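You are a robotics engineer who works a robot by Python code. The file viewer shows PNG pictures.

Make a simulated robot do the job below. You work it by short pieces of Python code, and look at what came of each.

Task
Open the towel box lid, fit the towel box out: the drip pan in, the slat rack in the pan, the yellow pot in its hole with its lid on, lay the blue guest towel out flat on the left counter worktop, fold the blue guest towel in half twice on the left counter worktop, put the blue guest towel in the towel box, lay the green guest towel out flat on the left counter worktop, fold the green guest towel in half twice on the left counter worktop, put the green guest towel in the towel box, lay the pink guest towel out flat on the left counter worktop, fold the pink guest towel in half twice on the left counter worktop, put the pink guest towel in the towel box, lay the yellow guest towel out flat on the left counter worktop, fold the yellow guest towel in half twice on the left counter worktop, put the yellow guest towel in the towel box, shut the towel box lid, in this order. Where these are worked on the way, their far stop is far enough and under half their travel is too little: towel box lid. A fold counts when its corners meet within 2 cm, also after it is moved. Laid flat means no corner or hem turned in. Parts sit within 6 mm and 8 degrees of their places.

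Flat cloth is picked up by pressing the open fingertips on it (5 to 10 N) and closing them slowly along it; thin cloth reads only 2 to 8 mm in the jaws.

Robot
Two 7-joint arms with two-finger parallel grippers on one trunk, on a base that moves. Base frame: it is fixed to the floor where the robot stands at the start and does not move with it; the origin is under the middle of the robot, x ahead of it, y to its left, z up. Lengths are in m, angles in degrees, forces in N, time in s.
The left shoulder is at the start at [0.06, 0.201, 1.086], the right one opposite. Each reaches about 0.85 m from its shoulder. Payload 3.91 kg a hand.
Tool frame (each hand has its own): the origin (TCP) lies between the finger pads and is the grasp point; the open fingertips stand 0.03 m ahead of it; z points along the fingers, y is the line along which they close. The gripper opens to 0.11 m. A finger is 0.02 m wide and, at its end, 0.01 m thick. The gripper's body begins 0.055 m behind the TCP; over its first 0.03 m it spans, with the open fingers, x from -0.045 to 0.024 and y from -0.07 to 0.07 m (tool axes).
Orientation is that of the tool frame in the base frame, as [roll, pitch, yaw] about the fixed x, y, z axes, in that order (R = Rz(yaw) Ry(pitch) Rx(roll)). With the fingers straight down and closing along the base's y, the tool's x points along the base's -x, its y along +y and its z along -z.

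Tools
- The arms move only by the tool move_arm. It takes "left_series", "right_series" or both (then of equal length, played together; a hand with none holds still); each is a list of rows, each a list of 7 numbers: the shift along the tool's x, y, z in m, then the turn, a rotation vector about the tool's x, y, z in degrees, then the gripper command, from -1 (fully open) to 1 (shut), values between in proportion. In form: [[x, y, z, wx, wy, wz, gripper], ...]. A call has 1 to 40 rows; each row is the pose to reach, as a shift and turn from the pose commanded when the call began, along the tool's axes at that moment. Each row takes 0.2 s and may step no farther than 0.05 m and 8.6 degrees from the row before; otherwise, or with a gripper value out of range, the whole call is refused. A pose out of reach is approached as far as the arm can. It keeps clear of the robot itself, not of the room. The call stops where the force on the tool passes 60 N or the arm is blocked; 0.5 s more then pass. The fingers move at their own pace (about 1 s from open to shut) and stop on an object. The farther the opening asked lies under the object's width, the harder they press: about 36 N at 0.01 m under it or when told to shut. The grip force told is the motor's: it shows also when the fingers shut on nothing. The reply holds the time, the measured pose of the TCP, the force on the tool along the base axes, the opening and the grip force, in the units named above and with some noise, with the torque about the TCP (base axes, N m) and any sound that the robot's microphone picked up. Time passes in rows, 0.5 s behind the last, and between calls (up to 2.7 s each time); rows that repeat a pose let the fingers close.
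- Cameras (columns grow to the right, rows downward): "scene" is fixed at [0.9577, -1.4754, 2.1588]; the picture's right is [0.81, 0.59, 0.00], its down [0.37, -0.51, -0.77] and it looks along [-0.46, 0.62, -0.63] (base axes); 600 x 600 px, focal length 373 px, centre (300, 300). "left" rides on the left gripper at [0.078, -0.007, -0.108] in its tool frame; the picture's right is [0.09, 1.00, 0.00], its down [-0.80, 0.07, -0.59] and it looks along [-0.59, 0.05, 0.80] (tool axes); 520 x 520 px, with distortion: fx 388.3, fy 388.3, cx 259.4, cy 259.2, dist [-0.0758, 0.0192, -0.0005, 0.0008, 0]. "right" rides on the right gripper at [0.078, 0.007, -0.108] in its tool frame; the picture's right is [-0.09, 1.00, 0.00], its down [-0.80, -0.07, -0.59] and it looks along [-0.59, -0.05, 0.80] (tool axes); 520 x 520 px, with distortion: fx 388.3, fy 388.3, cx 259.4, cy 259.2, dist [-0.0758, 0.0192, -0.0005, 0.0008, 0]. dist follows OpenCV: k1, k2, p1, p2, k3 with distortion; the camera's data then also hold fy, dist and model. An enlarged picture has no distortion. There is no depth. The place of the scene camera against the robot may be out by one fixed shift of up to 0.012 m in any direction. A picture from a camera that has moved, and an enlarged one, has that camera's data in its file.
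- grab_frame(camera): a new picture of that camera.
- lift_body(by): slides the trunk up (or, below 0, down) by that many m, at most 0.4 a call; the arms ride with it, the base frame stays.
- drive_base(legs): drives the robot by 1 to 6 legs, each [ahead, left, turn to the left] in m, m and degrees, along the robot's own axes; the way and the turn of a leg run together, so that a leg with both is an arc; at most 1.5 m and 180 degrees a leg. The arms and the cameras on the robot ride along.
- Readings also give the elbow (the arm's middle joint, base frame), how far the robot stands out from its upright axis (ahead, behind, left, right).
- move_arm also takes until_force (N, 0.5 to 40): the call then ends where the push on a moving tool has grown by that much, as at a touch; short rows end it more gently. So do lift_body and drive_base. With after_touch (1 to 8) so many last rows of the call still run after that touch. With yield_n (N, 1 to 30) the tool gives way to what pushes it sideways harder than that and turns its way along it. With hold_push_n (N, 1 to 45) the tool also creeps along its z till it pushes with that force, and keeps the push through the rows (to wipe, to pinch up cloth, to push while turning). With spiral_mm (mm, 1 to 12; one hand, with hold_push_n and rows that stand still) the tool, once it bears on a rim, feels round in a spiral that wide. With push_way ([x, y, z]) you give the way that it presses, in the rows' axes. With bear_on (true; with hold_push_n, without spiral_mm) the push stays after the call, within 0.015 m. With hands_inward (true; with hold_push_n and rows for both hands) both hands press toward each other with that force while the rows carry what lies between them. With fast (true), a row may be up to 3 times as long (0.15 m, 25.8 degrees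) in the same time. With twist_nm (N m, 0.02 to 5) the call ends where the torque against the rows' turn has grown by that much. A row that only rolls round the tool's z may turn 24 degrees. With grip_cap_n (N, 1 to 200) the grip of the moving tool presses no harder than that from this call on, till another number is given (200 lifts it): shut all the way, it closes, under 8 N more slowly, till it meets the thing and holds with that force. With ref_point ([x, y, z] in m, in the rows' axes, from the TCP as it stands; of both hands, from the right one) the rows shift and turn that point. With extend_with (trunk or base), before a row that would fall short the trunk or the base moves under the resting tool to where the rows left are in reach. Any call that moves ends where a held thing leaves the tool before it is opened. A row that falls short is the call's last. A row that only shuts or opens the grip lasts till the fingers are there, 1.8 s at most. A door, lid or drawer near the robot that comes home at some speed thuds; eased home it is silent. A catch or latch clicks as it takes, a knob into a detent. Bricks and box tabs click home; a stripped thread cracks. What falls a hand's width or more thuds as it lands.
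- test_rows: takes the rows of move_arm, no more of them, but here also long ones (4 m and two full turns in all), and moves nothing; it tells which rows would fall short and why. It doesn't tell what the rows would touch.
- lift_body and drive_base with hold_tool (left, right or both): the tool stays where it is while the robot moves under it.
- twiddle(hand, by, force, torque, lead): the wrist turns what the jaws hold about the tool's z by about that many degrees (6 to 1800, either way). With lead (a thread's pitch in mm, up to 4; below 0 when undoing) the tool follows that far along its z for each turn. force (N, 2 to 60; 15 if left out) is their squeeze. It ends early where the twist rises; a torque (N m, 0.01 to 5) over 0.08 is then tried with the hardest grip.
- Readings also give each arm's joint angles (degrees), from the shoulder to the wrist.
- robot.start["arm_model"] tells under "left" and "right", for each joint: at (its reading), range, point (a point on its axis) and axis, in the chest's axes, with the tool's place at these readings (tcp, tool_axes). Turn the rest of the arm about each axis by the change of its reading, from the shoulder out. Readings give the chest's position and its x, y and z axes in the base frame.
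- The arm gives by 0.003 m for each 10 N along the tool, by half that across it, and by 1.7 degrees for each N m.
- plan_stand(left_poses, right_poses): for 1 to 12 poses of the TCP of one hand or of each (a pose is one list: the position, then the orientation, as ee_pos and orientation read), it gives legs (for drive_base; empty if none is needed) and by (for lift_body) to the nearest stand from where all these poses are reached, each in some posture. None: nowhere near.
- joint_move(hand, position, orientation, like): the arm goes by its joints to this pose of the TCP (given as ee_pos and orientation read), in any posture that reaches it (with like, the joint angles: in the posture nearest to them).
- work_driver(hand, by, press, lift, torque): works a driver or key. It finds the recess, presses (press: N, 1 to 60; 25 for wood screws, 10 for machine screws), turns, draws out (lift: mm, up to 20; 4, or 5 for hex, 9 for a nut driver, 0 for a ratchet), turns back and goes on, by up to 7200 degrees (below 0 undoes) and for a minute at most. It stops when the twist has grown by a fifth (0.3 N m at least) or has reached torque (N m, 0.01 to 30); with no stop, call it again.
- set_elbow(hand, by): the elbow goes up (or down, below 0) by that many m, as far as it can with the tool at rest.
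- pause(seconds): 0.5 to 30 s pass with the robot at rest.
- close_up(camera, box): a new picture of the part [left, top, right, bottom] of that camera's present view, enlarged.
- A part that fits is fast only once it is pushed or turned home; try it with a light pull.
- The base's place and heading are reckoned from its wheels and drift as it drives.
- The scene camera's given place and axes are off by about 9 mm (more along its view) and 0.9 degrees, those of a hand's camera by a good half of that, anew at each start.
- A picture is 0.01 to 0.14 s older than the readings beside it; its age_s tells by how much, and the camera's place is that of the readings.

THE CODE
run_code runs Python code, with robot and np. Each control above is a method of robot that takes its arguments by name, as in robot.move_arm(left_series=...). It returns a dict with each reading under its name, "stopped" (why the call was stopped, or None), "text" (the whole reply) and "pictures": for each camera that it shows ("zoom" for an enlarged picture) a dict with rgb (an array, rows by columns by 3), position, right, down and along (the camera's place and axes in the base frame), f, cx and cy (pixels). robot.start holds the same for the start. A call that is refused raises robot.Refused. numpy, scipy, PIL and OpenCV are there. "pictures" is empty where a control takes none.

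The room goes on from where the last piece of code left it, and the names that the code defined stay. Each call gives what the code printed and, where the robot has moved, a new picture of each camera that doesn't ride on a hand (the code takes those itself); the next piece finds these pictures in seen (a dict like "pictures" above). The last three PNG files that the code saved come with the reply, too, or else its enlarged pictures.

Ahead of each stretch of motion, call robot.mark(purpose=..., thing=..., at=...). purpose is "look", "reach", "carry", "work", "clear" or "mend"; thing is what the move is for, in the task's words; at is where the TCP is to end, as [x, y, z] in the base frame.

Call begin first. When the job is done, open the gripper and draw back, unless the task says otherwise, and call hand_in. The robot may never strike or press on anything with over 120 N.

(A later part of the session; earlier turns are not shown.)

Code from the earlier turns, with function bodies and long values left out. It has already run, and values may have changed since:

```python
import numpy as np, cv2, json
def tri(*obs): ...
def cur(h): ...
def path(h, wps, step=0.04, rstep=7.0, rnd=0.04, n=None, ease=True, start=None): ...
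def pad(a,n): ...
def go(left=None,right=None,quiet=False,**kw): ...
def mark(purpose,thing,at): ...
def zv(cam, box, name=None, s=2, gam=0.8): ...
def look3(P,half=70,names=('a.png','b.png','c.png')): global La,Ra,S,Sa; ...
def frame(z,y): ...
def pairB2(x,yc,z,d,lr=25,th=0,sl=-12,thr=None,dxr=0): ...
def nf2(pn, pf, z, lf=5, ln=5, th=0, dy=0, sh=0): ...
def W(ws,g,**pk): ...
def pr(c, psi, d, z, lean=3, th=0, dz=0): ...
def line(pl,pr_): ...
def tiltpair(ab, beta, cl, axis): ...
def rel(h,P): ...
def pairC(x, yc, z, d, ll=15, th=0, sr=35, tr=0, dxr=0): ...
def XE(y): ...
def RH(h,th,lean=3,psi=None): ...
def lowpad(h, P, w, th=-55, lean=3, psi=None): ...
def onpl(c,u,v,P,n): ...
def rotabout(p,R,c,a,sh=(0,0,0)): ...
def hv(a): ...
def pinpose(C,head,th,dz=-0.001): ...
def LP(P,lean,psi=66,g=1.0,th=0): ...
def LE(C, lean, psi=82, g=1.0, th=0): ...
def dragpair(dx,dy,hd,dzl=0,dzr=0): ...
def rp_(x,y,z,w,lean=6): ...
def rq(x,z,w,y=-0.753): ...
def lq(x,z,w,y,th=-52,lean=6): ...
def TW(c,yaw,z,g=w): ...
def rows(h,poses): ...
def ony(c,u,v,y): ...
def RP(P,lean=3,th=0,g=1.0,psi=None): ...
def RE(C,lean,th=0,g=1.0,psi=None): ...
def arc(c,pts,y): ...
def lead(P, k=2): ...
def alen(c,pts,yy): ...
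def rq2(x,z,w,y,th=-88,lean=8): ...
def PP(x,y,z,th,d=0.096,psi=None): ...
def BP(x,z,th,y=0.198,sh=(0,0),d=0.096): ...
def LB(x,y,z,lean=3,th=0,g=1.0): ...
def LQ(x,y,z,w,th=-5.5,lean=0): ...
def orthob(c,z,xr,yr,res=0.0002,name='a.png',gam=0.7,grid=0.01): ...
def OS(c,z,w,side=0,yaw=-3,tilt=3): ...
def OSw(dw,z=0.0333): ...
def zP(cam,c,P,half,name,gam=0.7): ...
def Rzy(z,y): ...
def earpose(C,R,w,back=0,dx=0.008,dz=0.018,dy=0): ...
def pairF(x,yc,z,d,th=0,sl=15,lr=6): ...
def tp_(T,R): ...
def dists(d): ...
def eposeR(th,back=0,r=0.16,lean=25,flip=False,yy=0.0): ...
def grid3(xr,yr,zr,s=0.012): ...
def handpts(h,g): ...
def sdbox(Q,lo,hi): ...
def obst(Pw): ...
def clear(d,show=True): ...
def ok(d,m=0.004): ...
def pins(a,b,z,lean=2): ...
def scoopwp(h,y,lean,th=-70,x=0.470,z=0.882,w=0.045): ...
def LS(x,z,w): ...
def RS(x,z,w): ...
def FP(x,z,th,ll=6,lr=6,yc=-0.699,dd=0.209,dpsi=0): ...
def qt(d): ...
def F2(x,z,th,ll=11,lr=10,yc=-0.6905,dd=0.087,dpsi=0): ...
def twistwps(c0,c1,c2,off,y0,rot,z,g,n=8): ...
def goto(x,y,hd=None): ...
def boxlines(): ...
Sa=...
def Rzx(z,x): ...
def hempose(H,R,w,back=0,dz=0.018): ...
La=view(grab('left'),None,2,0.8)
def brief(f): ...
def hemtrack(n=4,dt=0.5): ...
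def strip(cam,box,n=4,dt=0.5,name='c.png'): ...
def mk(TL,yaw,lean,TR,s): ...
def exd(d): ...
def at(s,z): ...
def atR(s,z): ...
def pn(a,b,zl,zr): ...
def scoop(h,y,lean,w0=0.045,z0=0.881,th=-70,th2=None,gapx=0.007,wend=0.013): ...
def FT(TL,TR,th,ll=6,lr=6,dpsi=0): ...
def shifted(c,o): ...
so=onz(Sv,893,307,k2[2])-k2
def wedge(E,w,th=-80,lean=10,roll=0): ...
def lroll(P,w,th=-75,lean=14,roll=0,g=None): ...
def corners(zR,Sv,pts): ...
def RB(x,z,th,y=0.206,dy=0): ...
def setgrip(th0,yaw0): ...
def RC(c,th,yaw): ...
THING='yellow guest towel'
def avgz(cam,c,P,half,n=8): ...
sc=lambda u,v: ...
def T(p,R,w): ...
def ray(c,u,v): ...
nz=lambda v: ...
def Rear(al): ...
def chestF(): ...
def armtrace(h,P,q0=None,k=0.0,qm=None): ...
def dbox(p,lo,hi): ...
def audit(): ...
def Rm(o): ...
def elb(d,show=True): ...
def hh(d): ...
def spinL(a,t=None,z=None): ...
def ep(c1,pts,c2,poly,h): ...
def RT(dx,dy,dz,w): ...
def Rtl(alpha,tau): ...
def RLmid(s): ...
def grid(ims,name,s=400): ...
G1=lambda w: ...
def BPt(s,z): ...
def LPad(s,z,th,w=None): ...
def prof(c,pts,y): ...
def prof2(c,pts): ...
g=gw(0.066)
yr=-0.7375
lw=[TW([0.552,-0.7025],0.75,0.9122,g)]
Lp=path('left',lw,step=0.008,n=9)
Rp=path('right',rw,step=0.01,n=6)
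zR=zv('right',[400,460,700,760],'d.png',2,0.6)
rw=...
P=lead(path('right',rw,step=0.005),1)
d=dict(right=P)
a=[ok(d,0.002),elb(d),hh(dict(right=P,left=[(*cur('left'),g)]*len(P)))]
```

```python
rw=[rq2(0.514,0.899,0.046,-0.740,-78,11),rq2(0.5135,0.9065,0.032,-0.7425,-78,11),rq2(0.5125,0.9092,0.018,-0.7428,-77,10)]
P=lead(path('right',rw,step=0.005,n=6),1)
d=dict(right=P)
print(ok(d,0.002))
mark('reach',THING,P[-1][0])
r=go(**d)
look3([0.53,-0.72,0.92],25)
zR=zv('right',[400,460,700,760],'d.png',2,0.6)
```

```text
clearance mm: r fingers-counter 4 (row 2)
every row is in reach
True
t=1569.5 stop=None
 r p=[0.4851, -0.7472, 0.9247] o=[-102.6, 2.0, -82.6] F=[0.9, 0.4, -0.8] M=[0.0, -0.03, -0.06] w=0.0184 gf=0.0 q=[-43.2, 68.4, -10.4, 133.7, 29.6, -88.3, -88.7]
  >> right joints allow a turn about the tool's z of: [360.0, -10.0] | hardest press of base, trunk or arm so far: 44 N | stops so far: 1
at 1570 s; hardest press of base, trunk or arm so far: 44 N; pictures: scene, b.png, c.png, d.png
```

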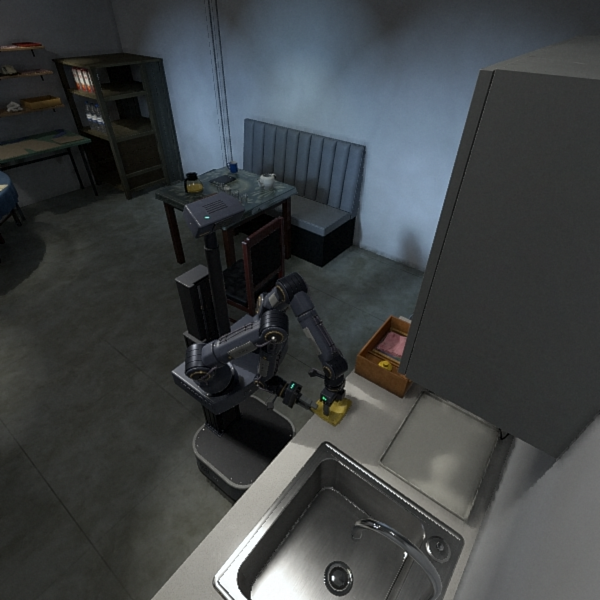

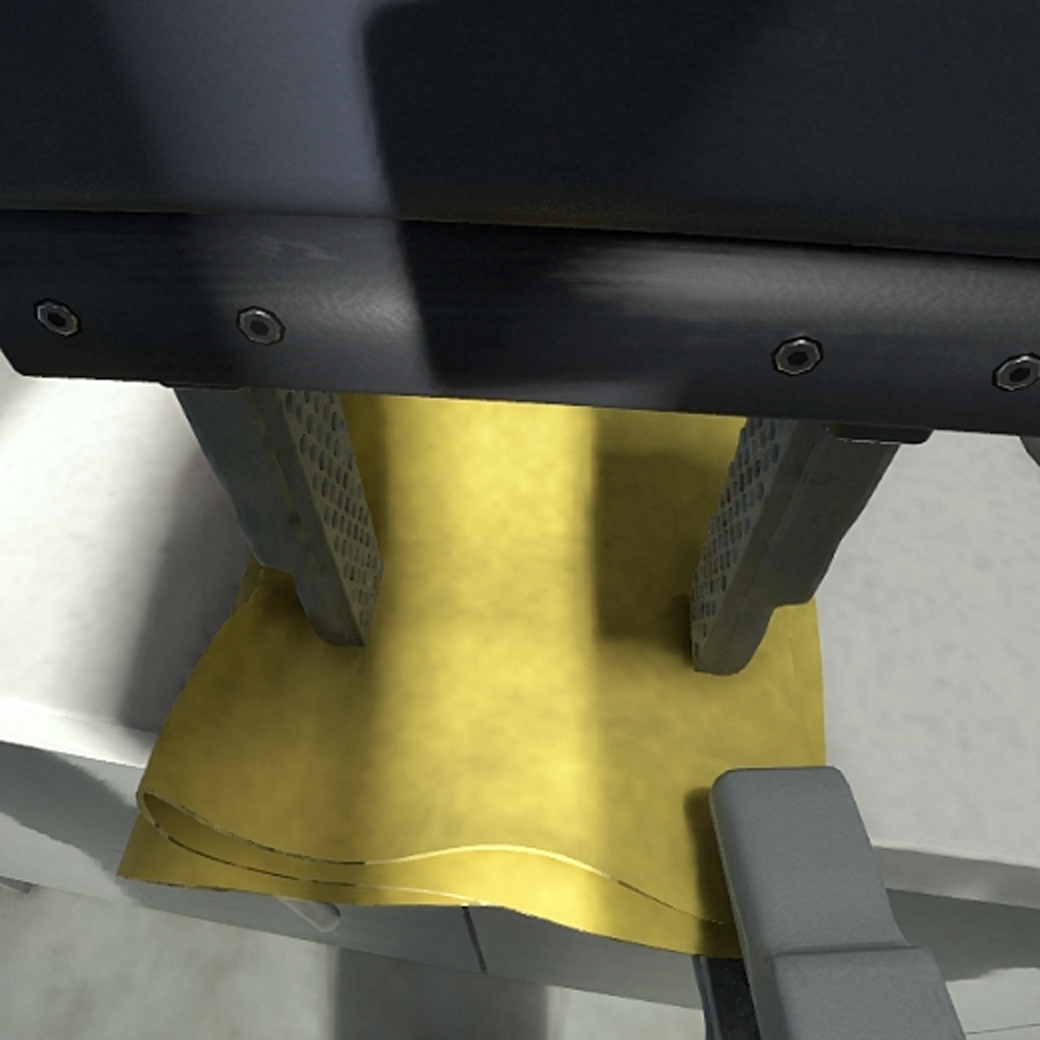

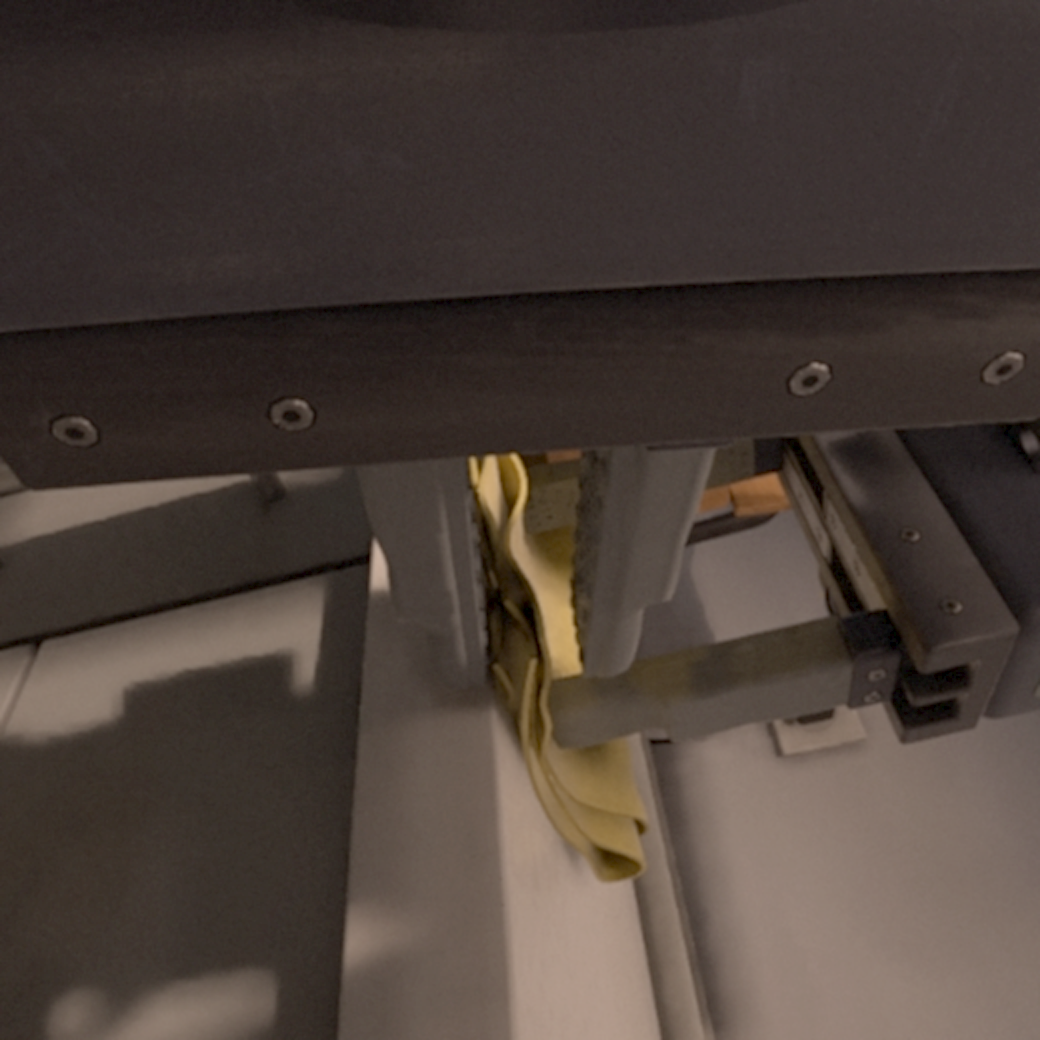

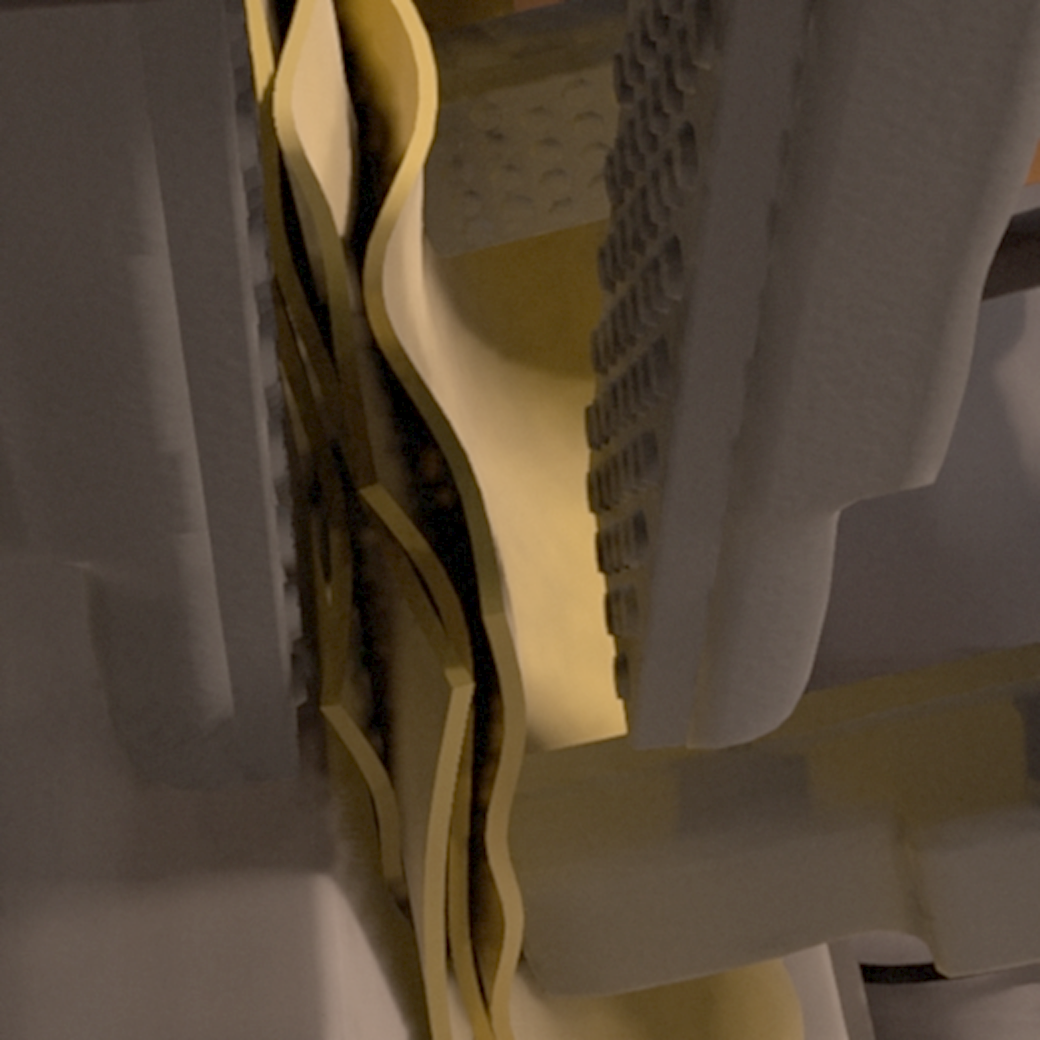

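```python
q=rq2(0.513,0.9105,0.004,-0.7428,-77,10)
mark('work',THING,q[0])
r=go(right=[(q[0],q[1],1.0)]*3)
look3([0.53,-0.72,0.92],25)
zR=zv('right',[420,520,660,760],'d.png',2,0.6)
```

```text
t=1570.3 stop=None
 r p=[0.4849, -0.7469, 0.9203] o=[-102.7, 2.3, -82.6] F=[2.0, 0.3, 1.6] M=[0.0, -0.13, -0.08] w=0.0040 gf=35.9 q=[-43.0, 69.4, -10.3, 133.3, 29.6, -88.9, -88.1]
  >> right joints allow a turn about the tool's z of: [360.0, -10.0] | hardest press of base, trunk or arm so far: 44 N | stops so far: 1
at 1570 s; hardest press of base, trunk or arm so far: 44 N; pictures: scene, b.png, c.png, d.png
```

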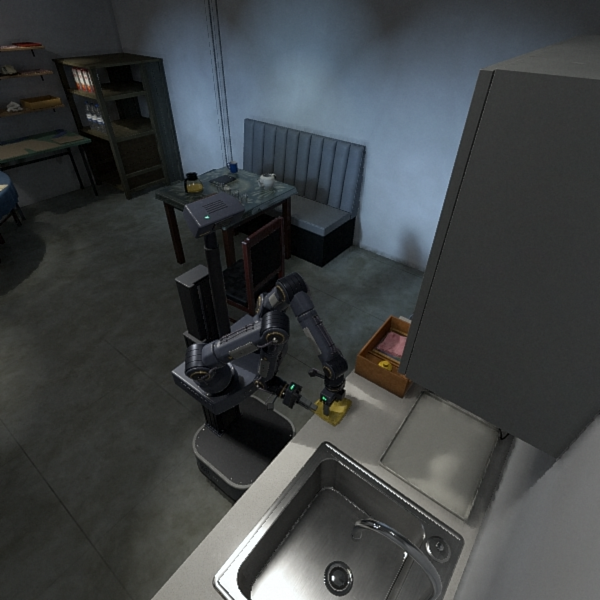

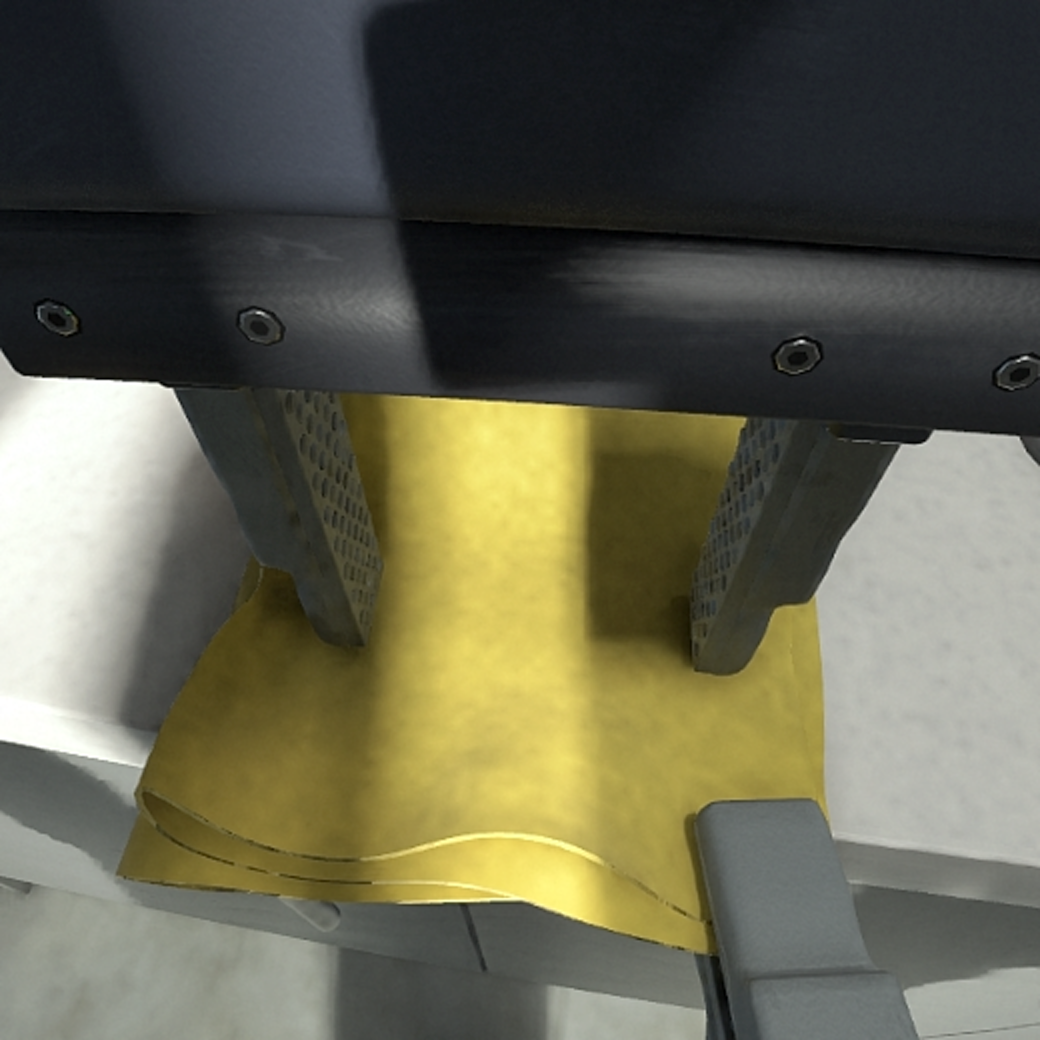

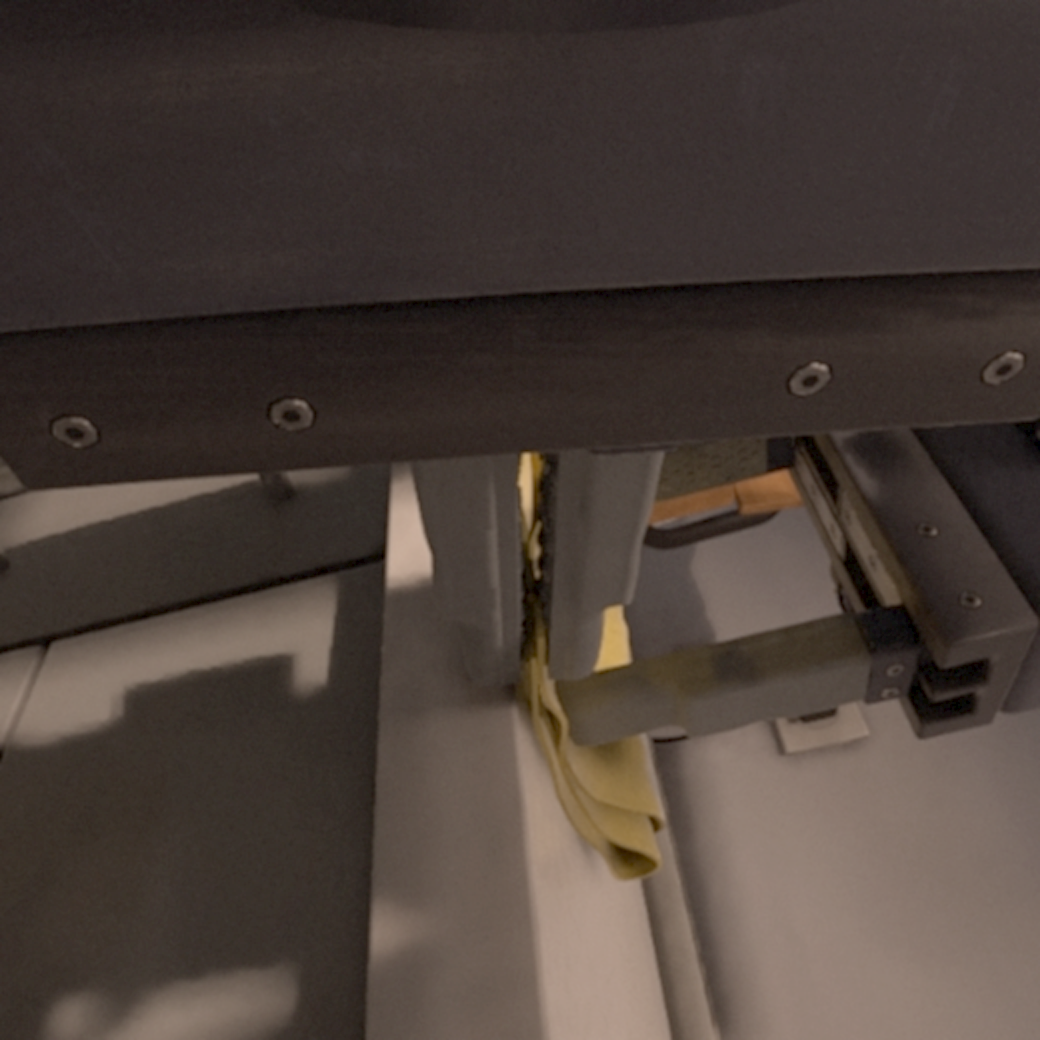

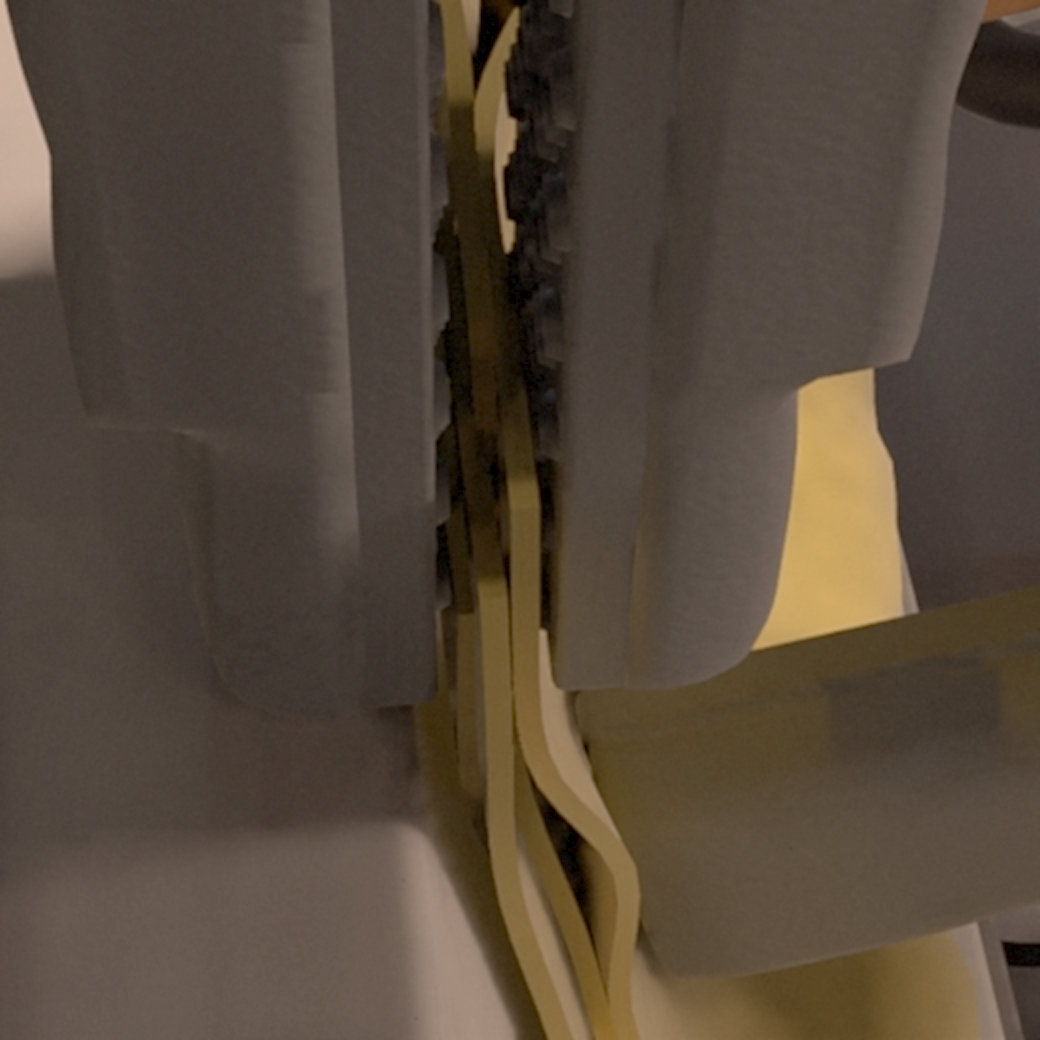

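```python
q2=rq2(0.507,0.9108,0.004,-0.7428,-77,10)
d=dict(left=[TW([0.549,-0.7025],0.75,0.9122,g),TW([0.546,-0.7025],0.75,0.9122,g)],right=[(0.5*(q[0]+q2[0]),q2[1],1.0),(q2[0],q2[1],1.0)])
lw=[TW([0.548,-0.700],-2,0.945,g),TW([0.552,-0.672],-45,0.985,g),lowpad('left',[0.505,-0.628,0.972],0.064,-24,10),lowpad('left',[0.462,-0.63,0.93],0.064,-50,15),lowpad('left',[0.457,-0.642,0.893],0.066,-66,16),lowpad('left',[0.470,-0.652,0.877],0.068,-72,16)]
P=path('left',lw,step=0.03,start=d['left'][-1])
d2=dict(left=d['left']+P,right=pad(d['right'],len(P)+2))
a=[ok(d2,0.003),elb(d2),hh(d2)]; print(a,len(P))
print([(np.round(p+0.03*R[:,2],3).tolist()) for p,R,g_ in d2['left']])
```

```text
clearance mm: l fingers-counter 5 (row 0), r fingers-counter 10 (row 0)
every row is in reach
left arm clear 171 mm (box, row 17) q end [-53.  80. -39. 146.  11. -94. -56.] elbow [array([ 0.33, -0.73,  1.24]), array([ 0.31, -0.76,  1.23])]
right arm clear 188 mm (counter, row 0) q end [-58.  74. -23. 134.  34. -81. -74.] elbow [array([ 0.35, -0.77,  1.27]), array([ 0.29, -0.7 ,  1.27])]
hands apart 24 mm (row 1)
[True, np.True_, np.True_] 24
[[0.549, -0.702, 0.912], [0.546, -0.702, 0.912], [0.547, -0.701, 0.93], [0.548, -0.696, 0.949], [0.549, -0.693, 0.955], [0.55, -0.689, 0.961], [0.55, -0.685, 0.967], [0.55, -0.68, 0.972], [0.549, -0.674, 0.977], [0.548, -0.669, 0.98], [0.548, -0.664, 0.982], [0.547, -0.659, 0.983], [0.546, -0.654, 0.984], [0.544, -0.649, 0.984], [0.541, -0.644, 0.984], [0.538, -0.64, 0.983], [0.534, -0.637, 0.982], [0.53, -0.635, 0.98], [0.52, -0.631, 0.976], [0.508, -0.63, 0.969], [0.496, -0.631, 0.961], [0.486, -0.633, 0.953], [0.477, -0.636, 0.939], [0.474, -0.641, 0.928], [0.477, -0.648, 0.915], [0.48, -0.652, 0.909]]
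at 1570 s; hardest press of base, trunk or arm so far: 44 N; pictures: scene
```

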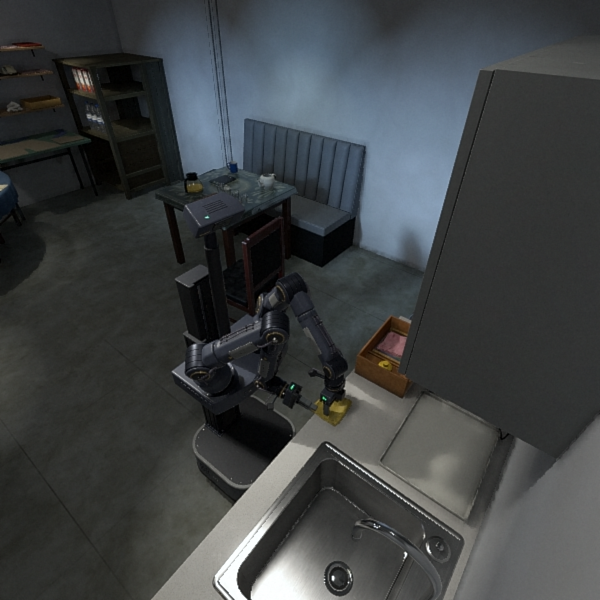

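```python
mark('reach',THING,d2['left'][-1][0])
r=go(**d2)
look3([0.54,-0.69,0.92],30)
```

```text
t=1576.7 stop=None
 l p=[0.4544, -0.6433, 0.9182] o=[107.5, 4.9, 72.4] F=[0.5, 0.6, 0.8] M=[0.0, 0.11, -0.07] w=0.0677 gf=0.0 q=[-34.3, 68.9, -24.0, 146.5, 4.6, -97.3, -78.6]
 r p=[0.4784, -0.7463, 0.9202] o=[-102.7, 2.3, -82.6] F=[1.4, 0.7, 1.8] M=[0.0, -0.14, -0.05] w=0.0040 gf=36.2 q=[-43.5, 70.0, -9.8, 134.0, 30.4, -90.0, -87.6]
  >> left joints allow a turn about the tool's z of: [0.0, -300.0] | right joints allow a turn about the tool's z of: [360.0, 0.0] | hardest press of base, trunk or arm so far: 44 N | stops so far: 1
at 1577 s; hardest press of base, trunk or arm so far: 44 N; pictures: scene, a.png, b.png, c.png
```

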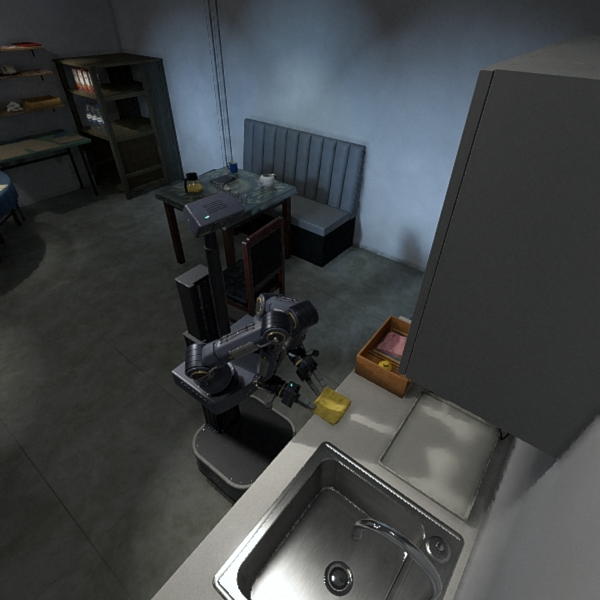

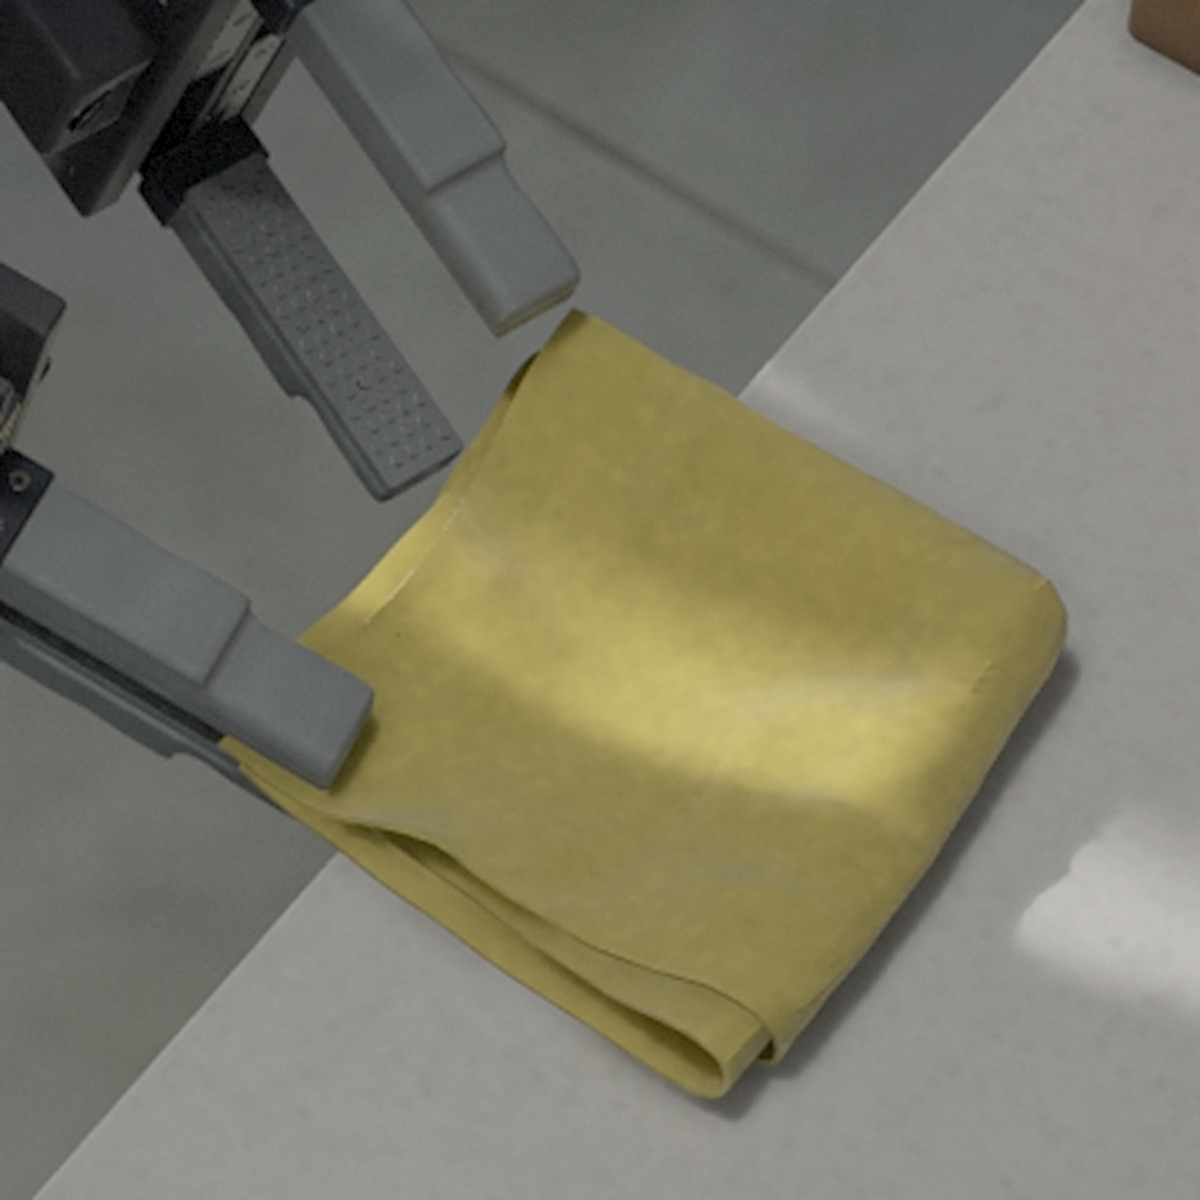

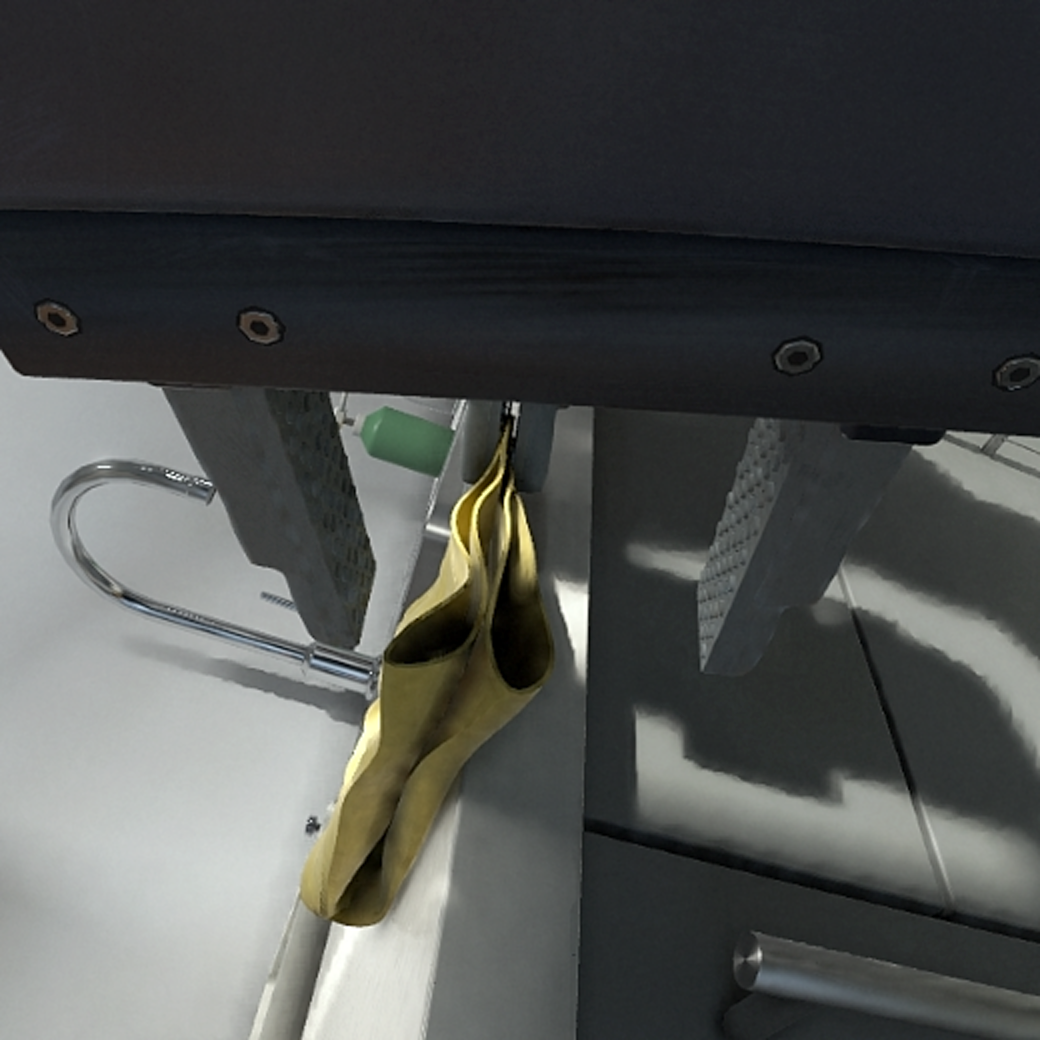

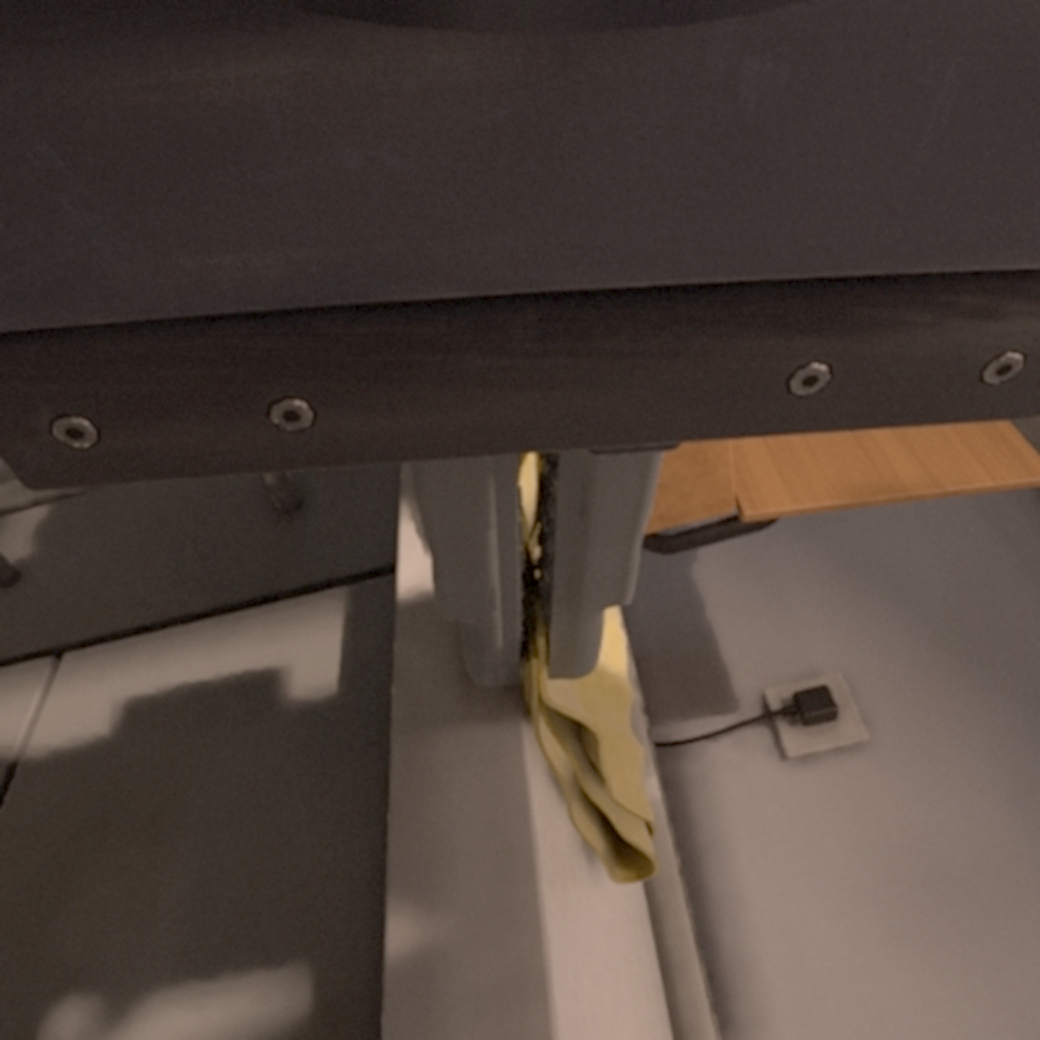

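```python
Ss=shifted(Sa,so)
print('Fup',tri((La,386,658),(Ss,574,309)))
for x in (0.488,0.492,0.496):
    print(x,[onpl(La,u,v,np.array([x,0,0]),np.array([1.0,0,0])).round(4) for u,v in [(520,688),(553,655),(537,570)]])
yl=-0.660
lw=[lowpad('left',[0.500,-0.658,0.879],0.068,-73,16),lowpad('left',[0.514,yl,0.881],0.066,-74,15),lowpad('left',[0.513,yl,0.897],0.046,-75,15),lowpad('left',[0.511,yl,0.9075],0.024,-76,14)]
P=lead(path('left',lw,step=0.009),1)
d=dict(left=P)
a=[ok(d,0.002),elb(d),hh(dict(left=P,right=[(*cur('right'),1.0)]*len(P)))]; print(a,len(P))
print([(np.round(p+0.03*R[:,2],4).tolist(),round(g_,2)) for p,R,g_ in P])
```

```text
Fup (array([ 0.4954, -0.6454,  0.9348]), [0.0009, 0.0009])
0.488 [array([ 0.488 , -0.64  ,  0.9085]), array([ 0.488 , -0.6516,  0.902 ]), array([ 0.488 , -0.6776,  0.907 ])]
0.492 [array([ 0.492 , -0.6437,  0.9074]), array([ 0.492 , -0.6558,  0.9006]), array([ 0.492 , -0.6827,  0.9058])]
0.496 [array([ 0.496 , -0.6475,  0.9062]), array([ 0.496 , -0.66  ,  0.8992]), array([ 0.496 , -0.6878,  0.9045])]
clearance mm: l fingers-counter 6 (row 5)
every row is in reach
left arm clear 171 mm (counter, row 5) q end [-38.  68. -26. 141.   9. -93. -78.] elbow [array([ 0.37, -0.65,  1.27]), array([ 0.37, -0.66,  1.27])]
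hands apart 29 mm (row 7)
[True, np.True_, np.True_] 8
[([0.4854, -0.6534, 0.9097], -0.24), ([0.4936, -0.6551, 0.9103], -0.24), ([0.5014, -0.6566, 0.9109], -0.24), ([0.5079, -0.658, 0.9114], -0.21), ([0.5182, -0.6596, 0.9123], -0.02), ([0.5211, -0.6603, 0.9159], 0.35), ([0.5166, -0.6602, 0.9192], 0.56), ([0.5139, -0.6601, 0.9191], 0.56)]
at 1577 s; hardest press of base, trunk or arm so far: 44 N; pictures: scene
```

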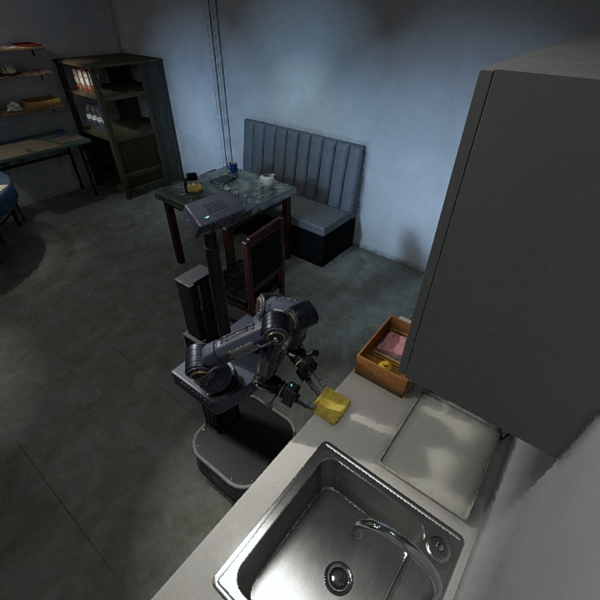

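```python
mark('reach',THING,P[-1][0])
r=go(**d)
look3([0.54,-0.69,0.92],30)
```

```text
t=1579.0 stop=None
 l p=[0.4867, -0.6518, 0.926] o=[103.8, 3.4, 74.4] F=[0.3, 0.3, 0.8] M=[0.02, 0.11, -0.04] w=0.0238 gf=0.1 q=[-34.4, 66.9, -22.5, 141.2, 8.3, -93.8, -81.6]
  >> left joints allow a turn about the tool's z of: [0.0, -310.0] | hardest press of base, trunk or arm so far: 44 N | stops so far: 1
at 1579 s; hardest press of base, trunk or arm so far: 44 N; pictures: scene, a.png, b.png, c.png
```

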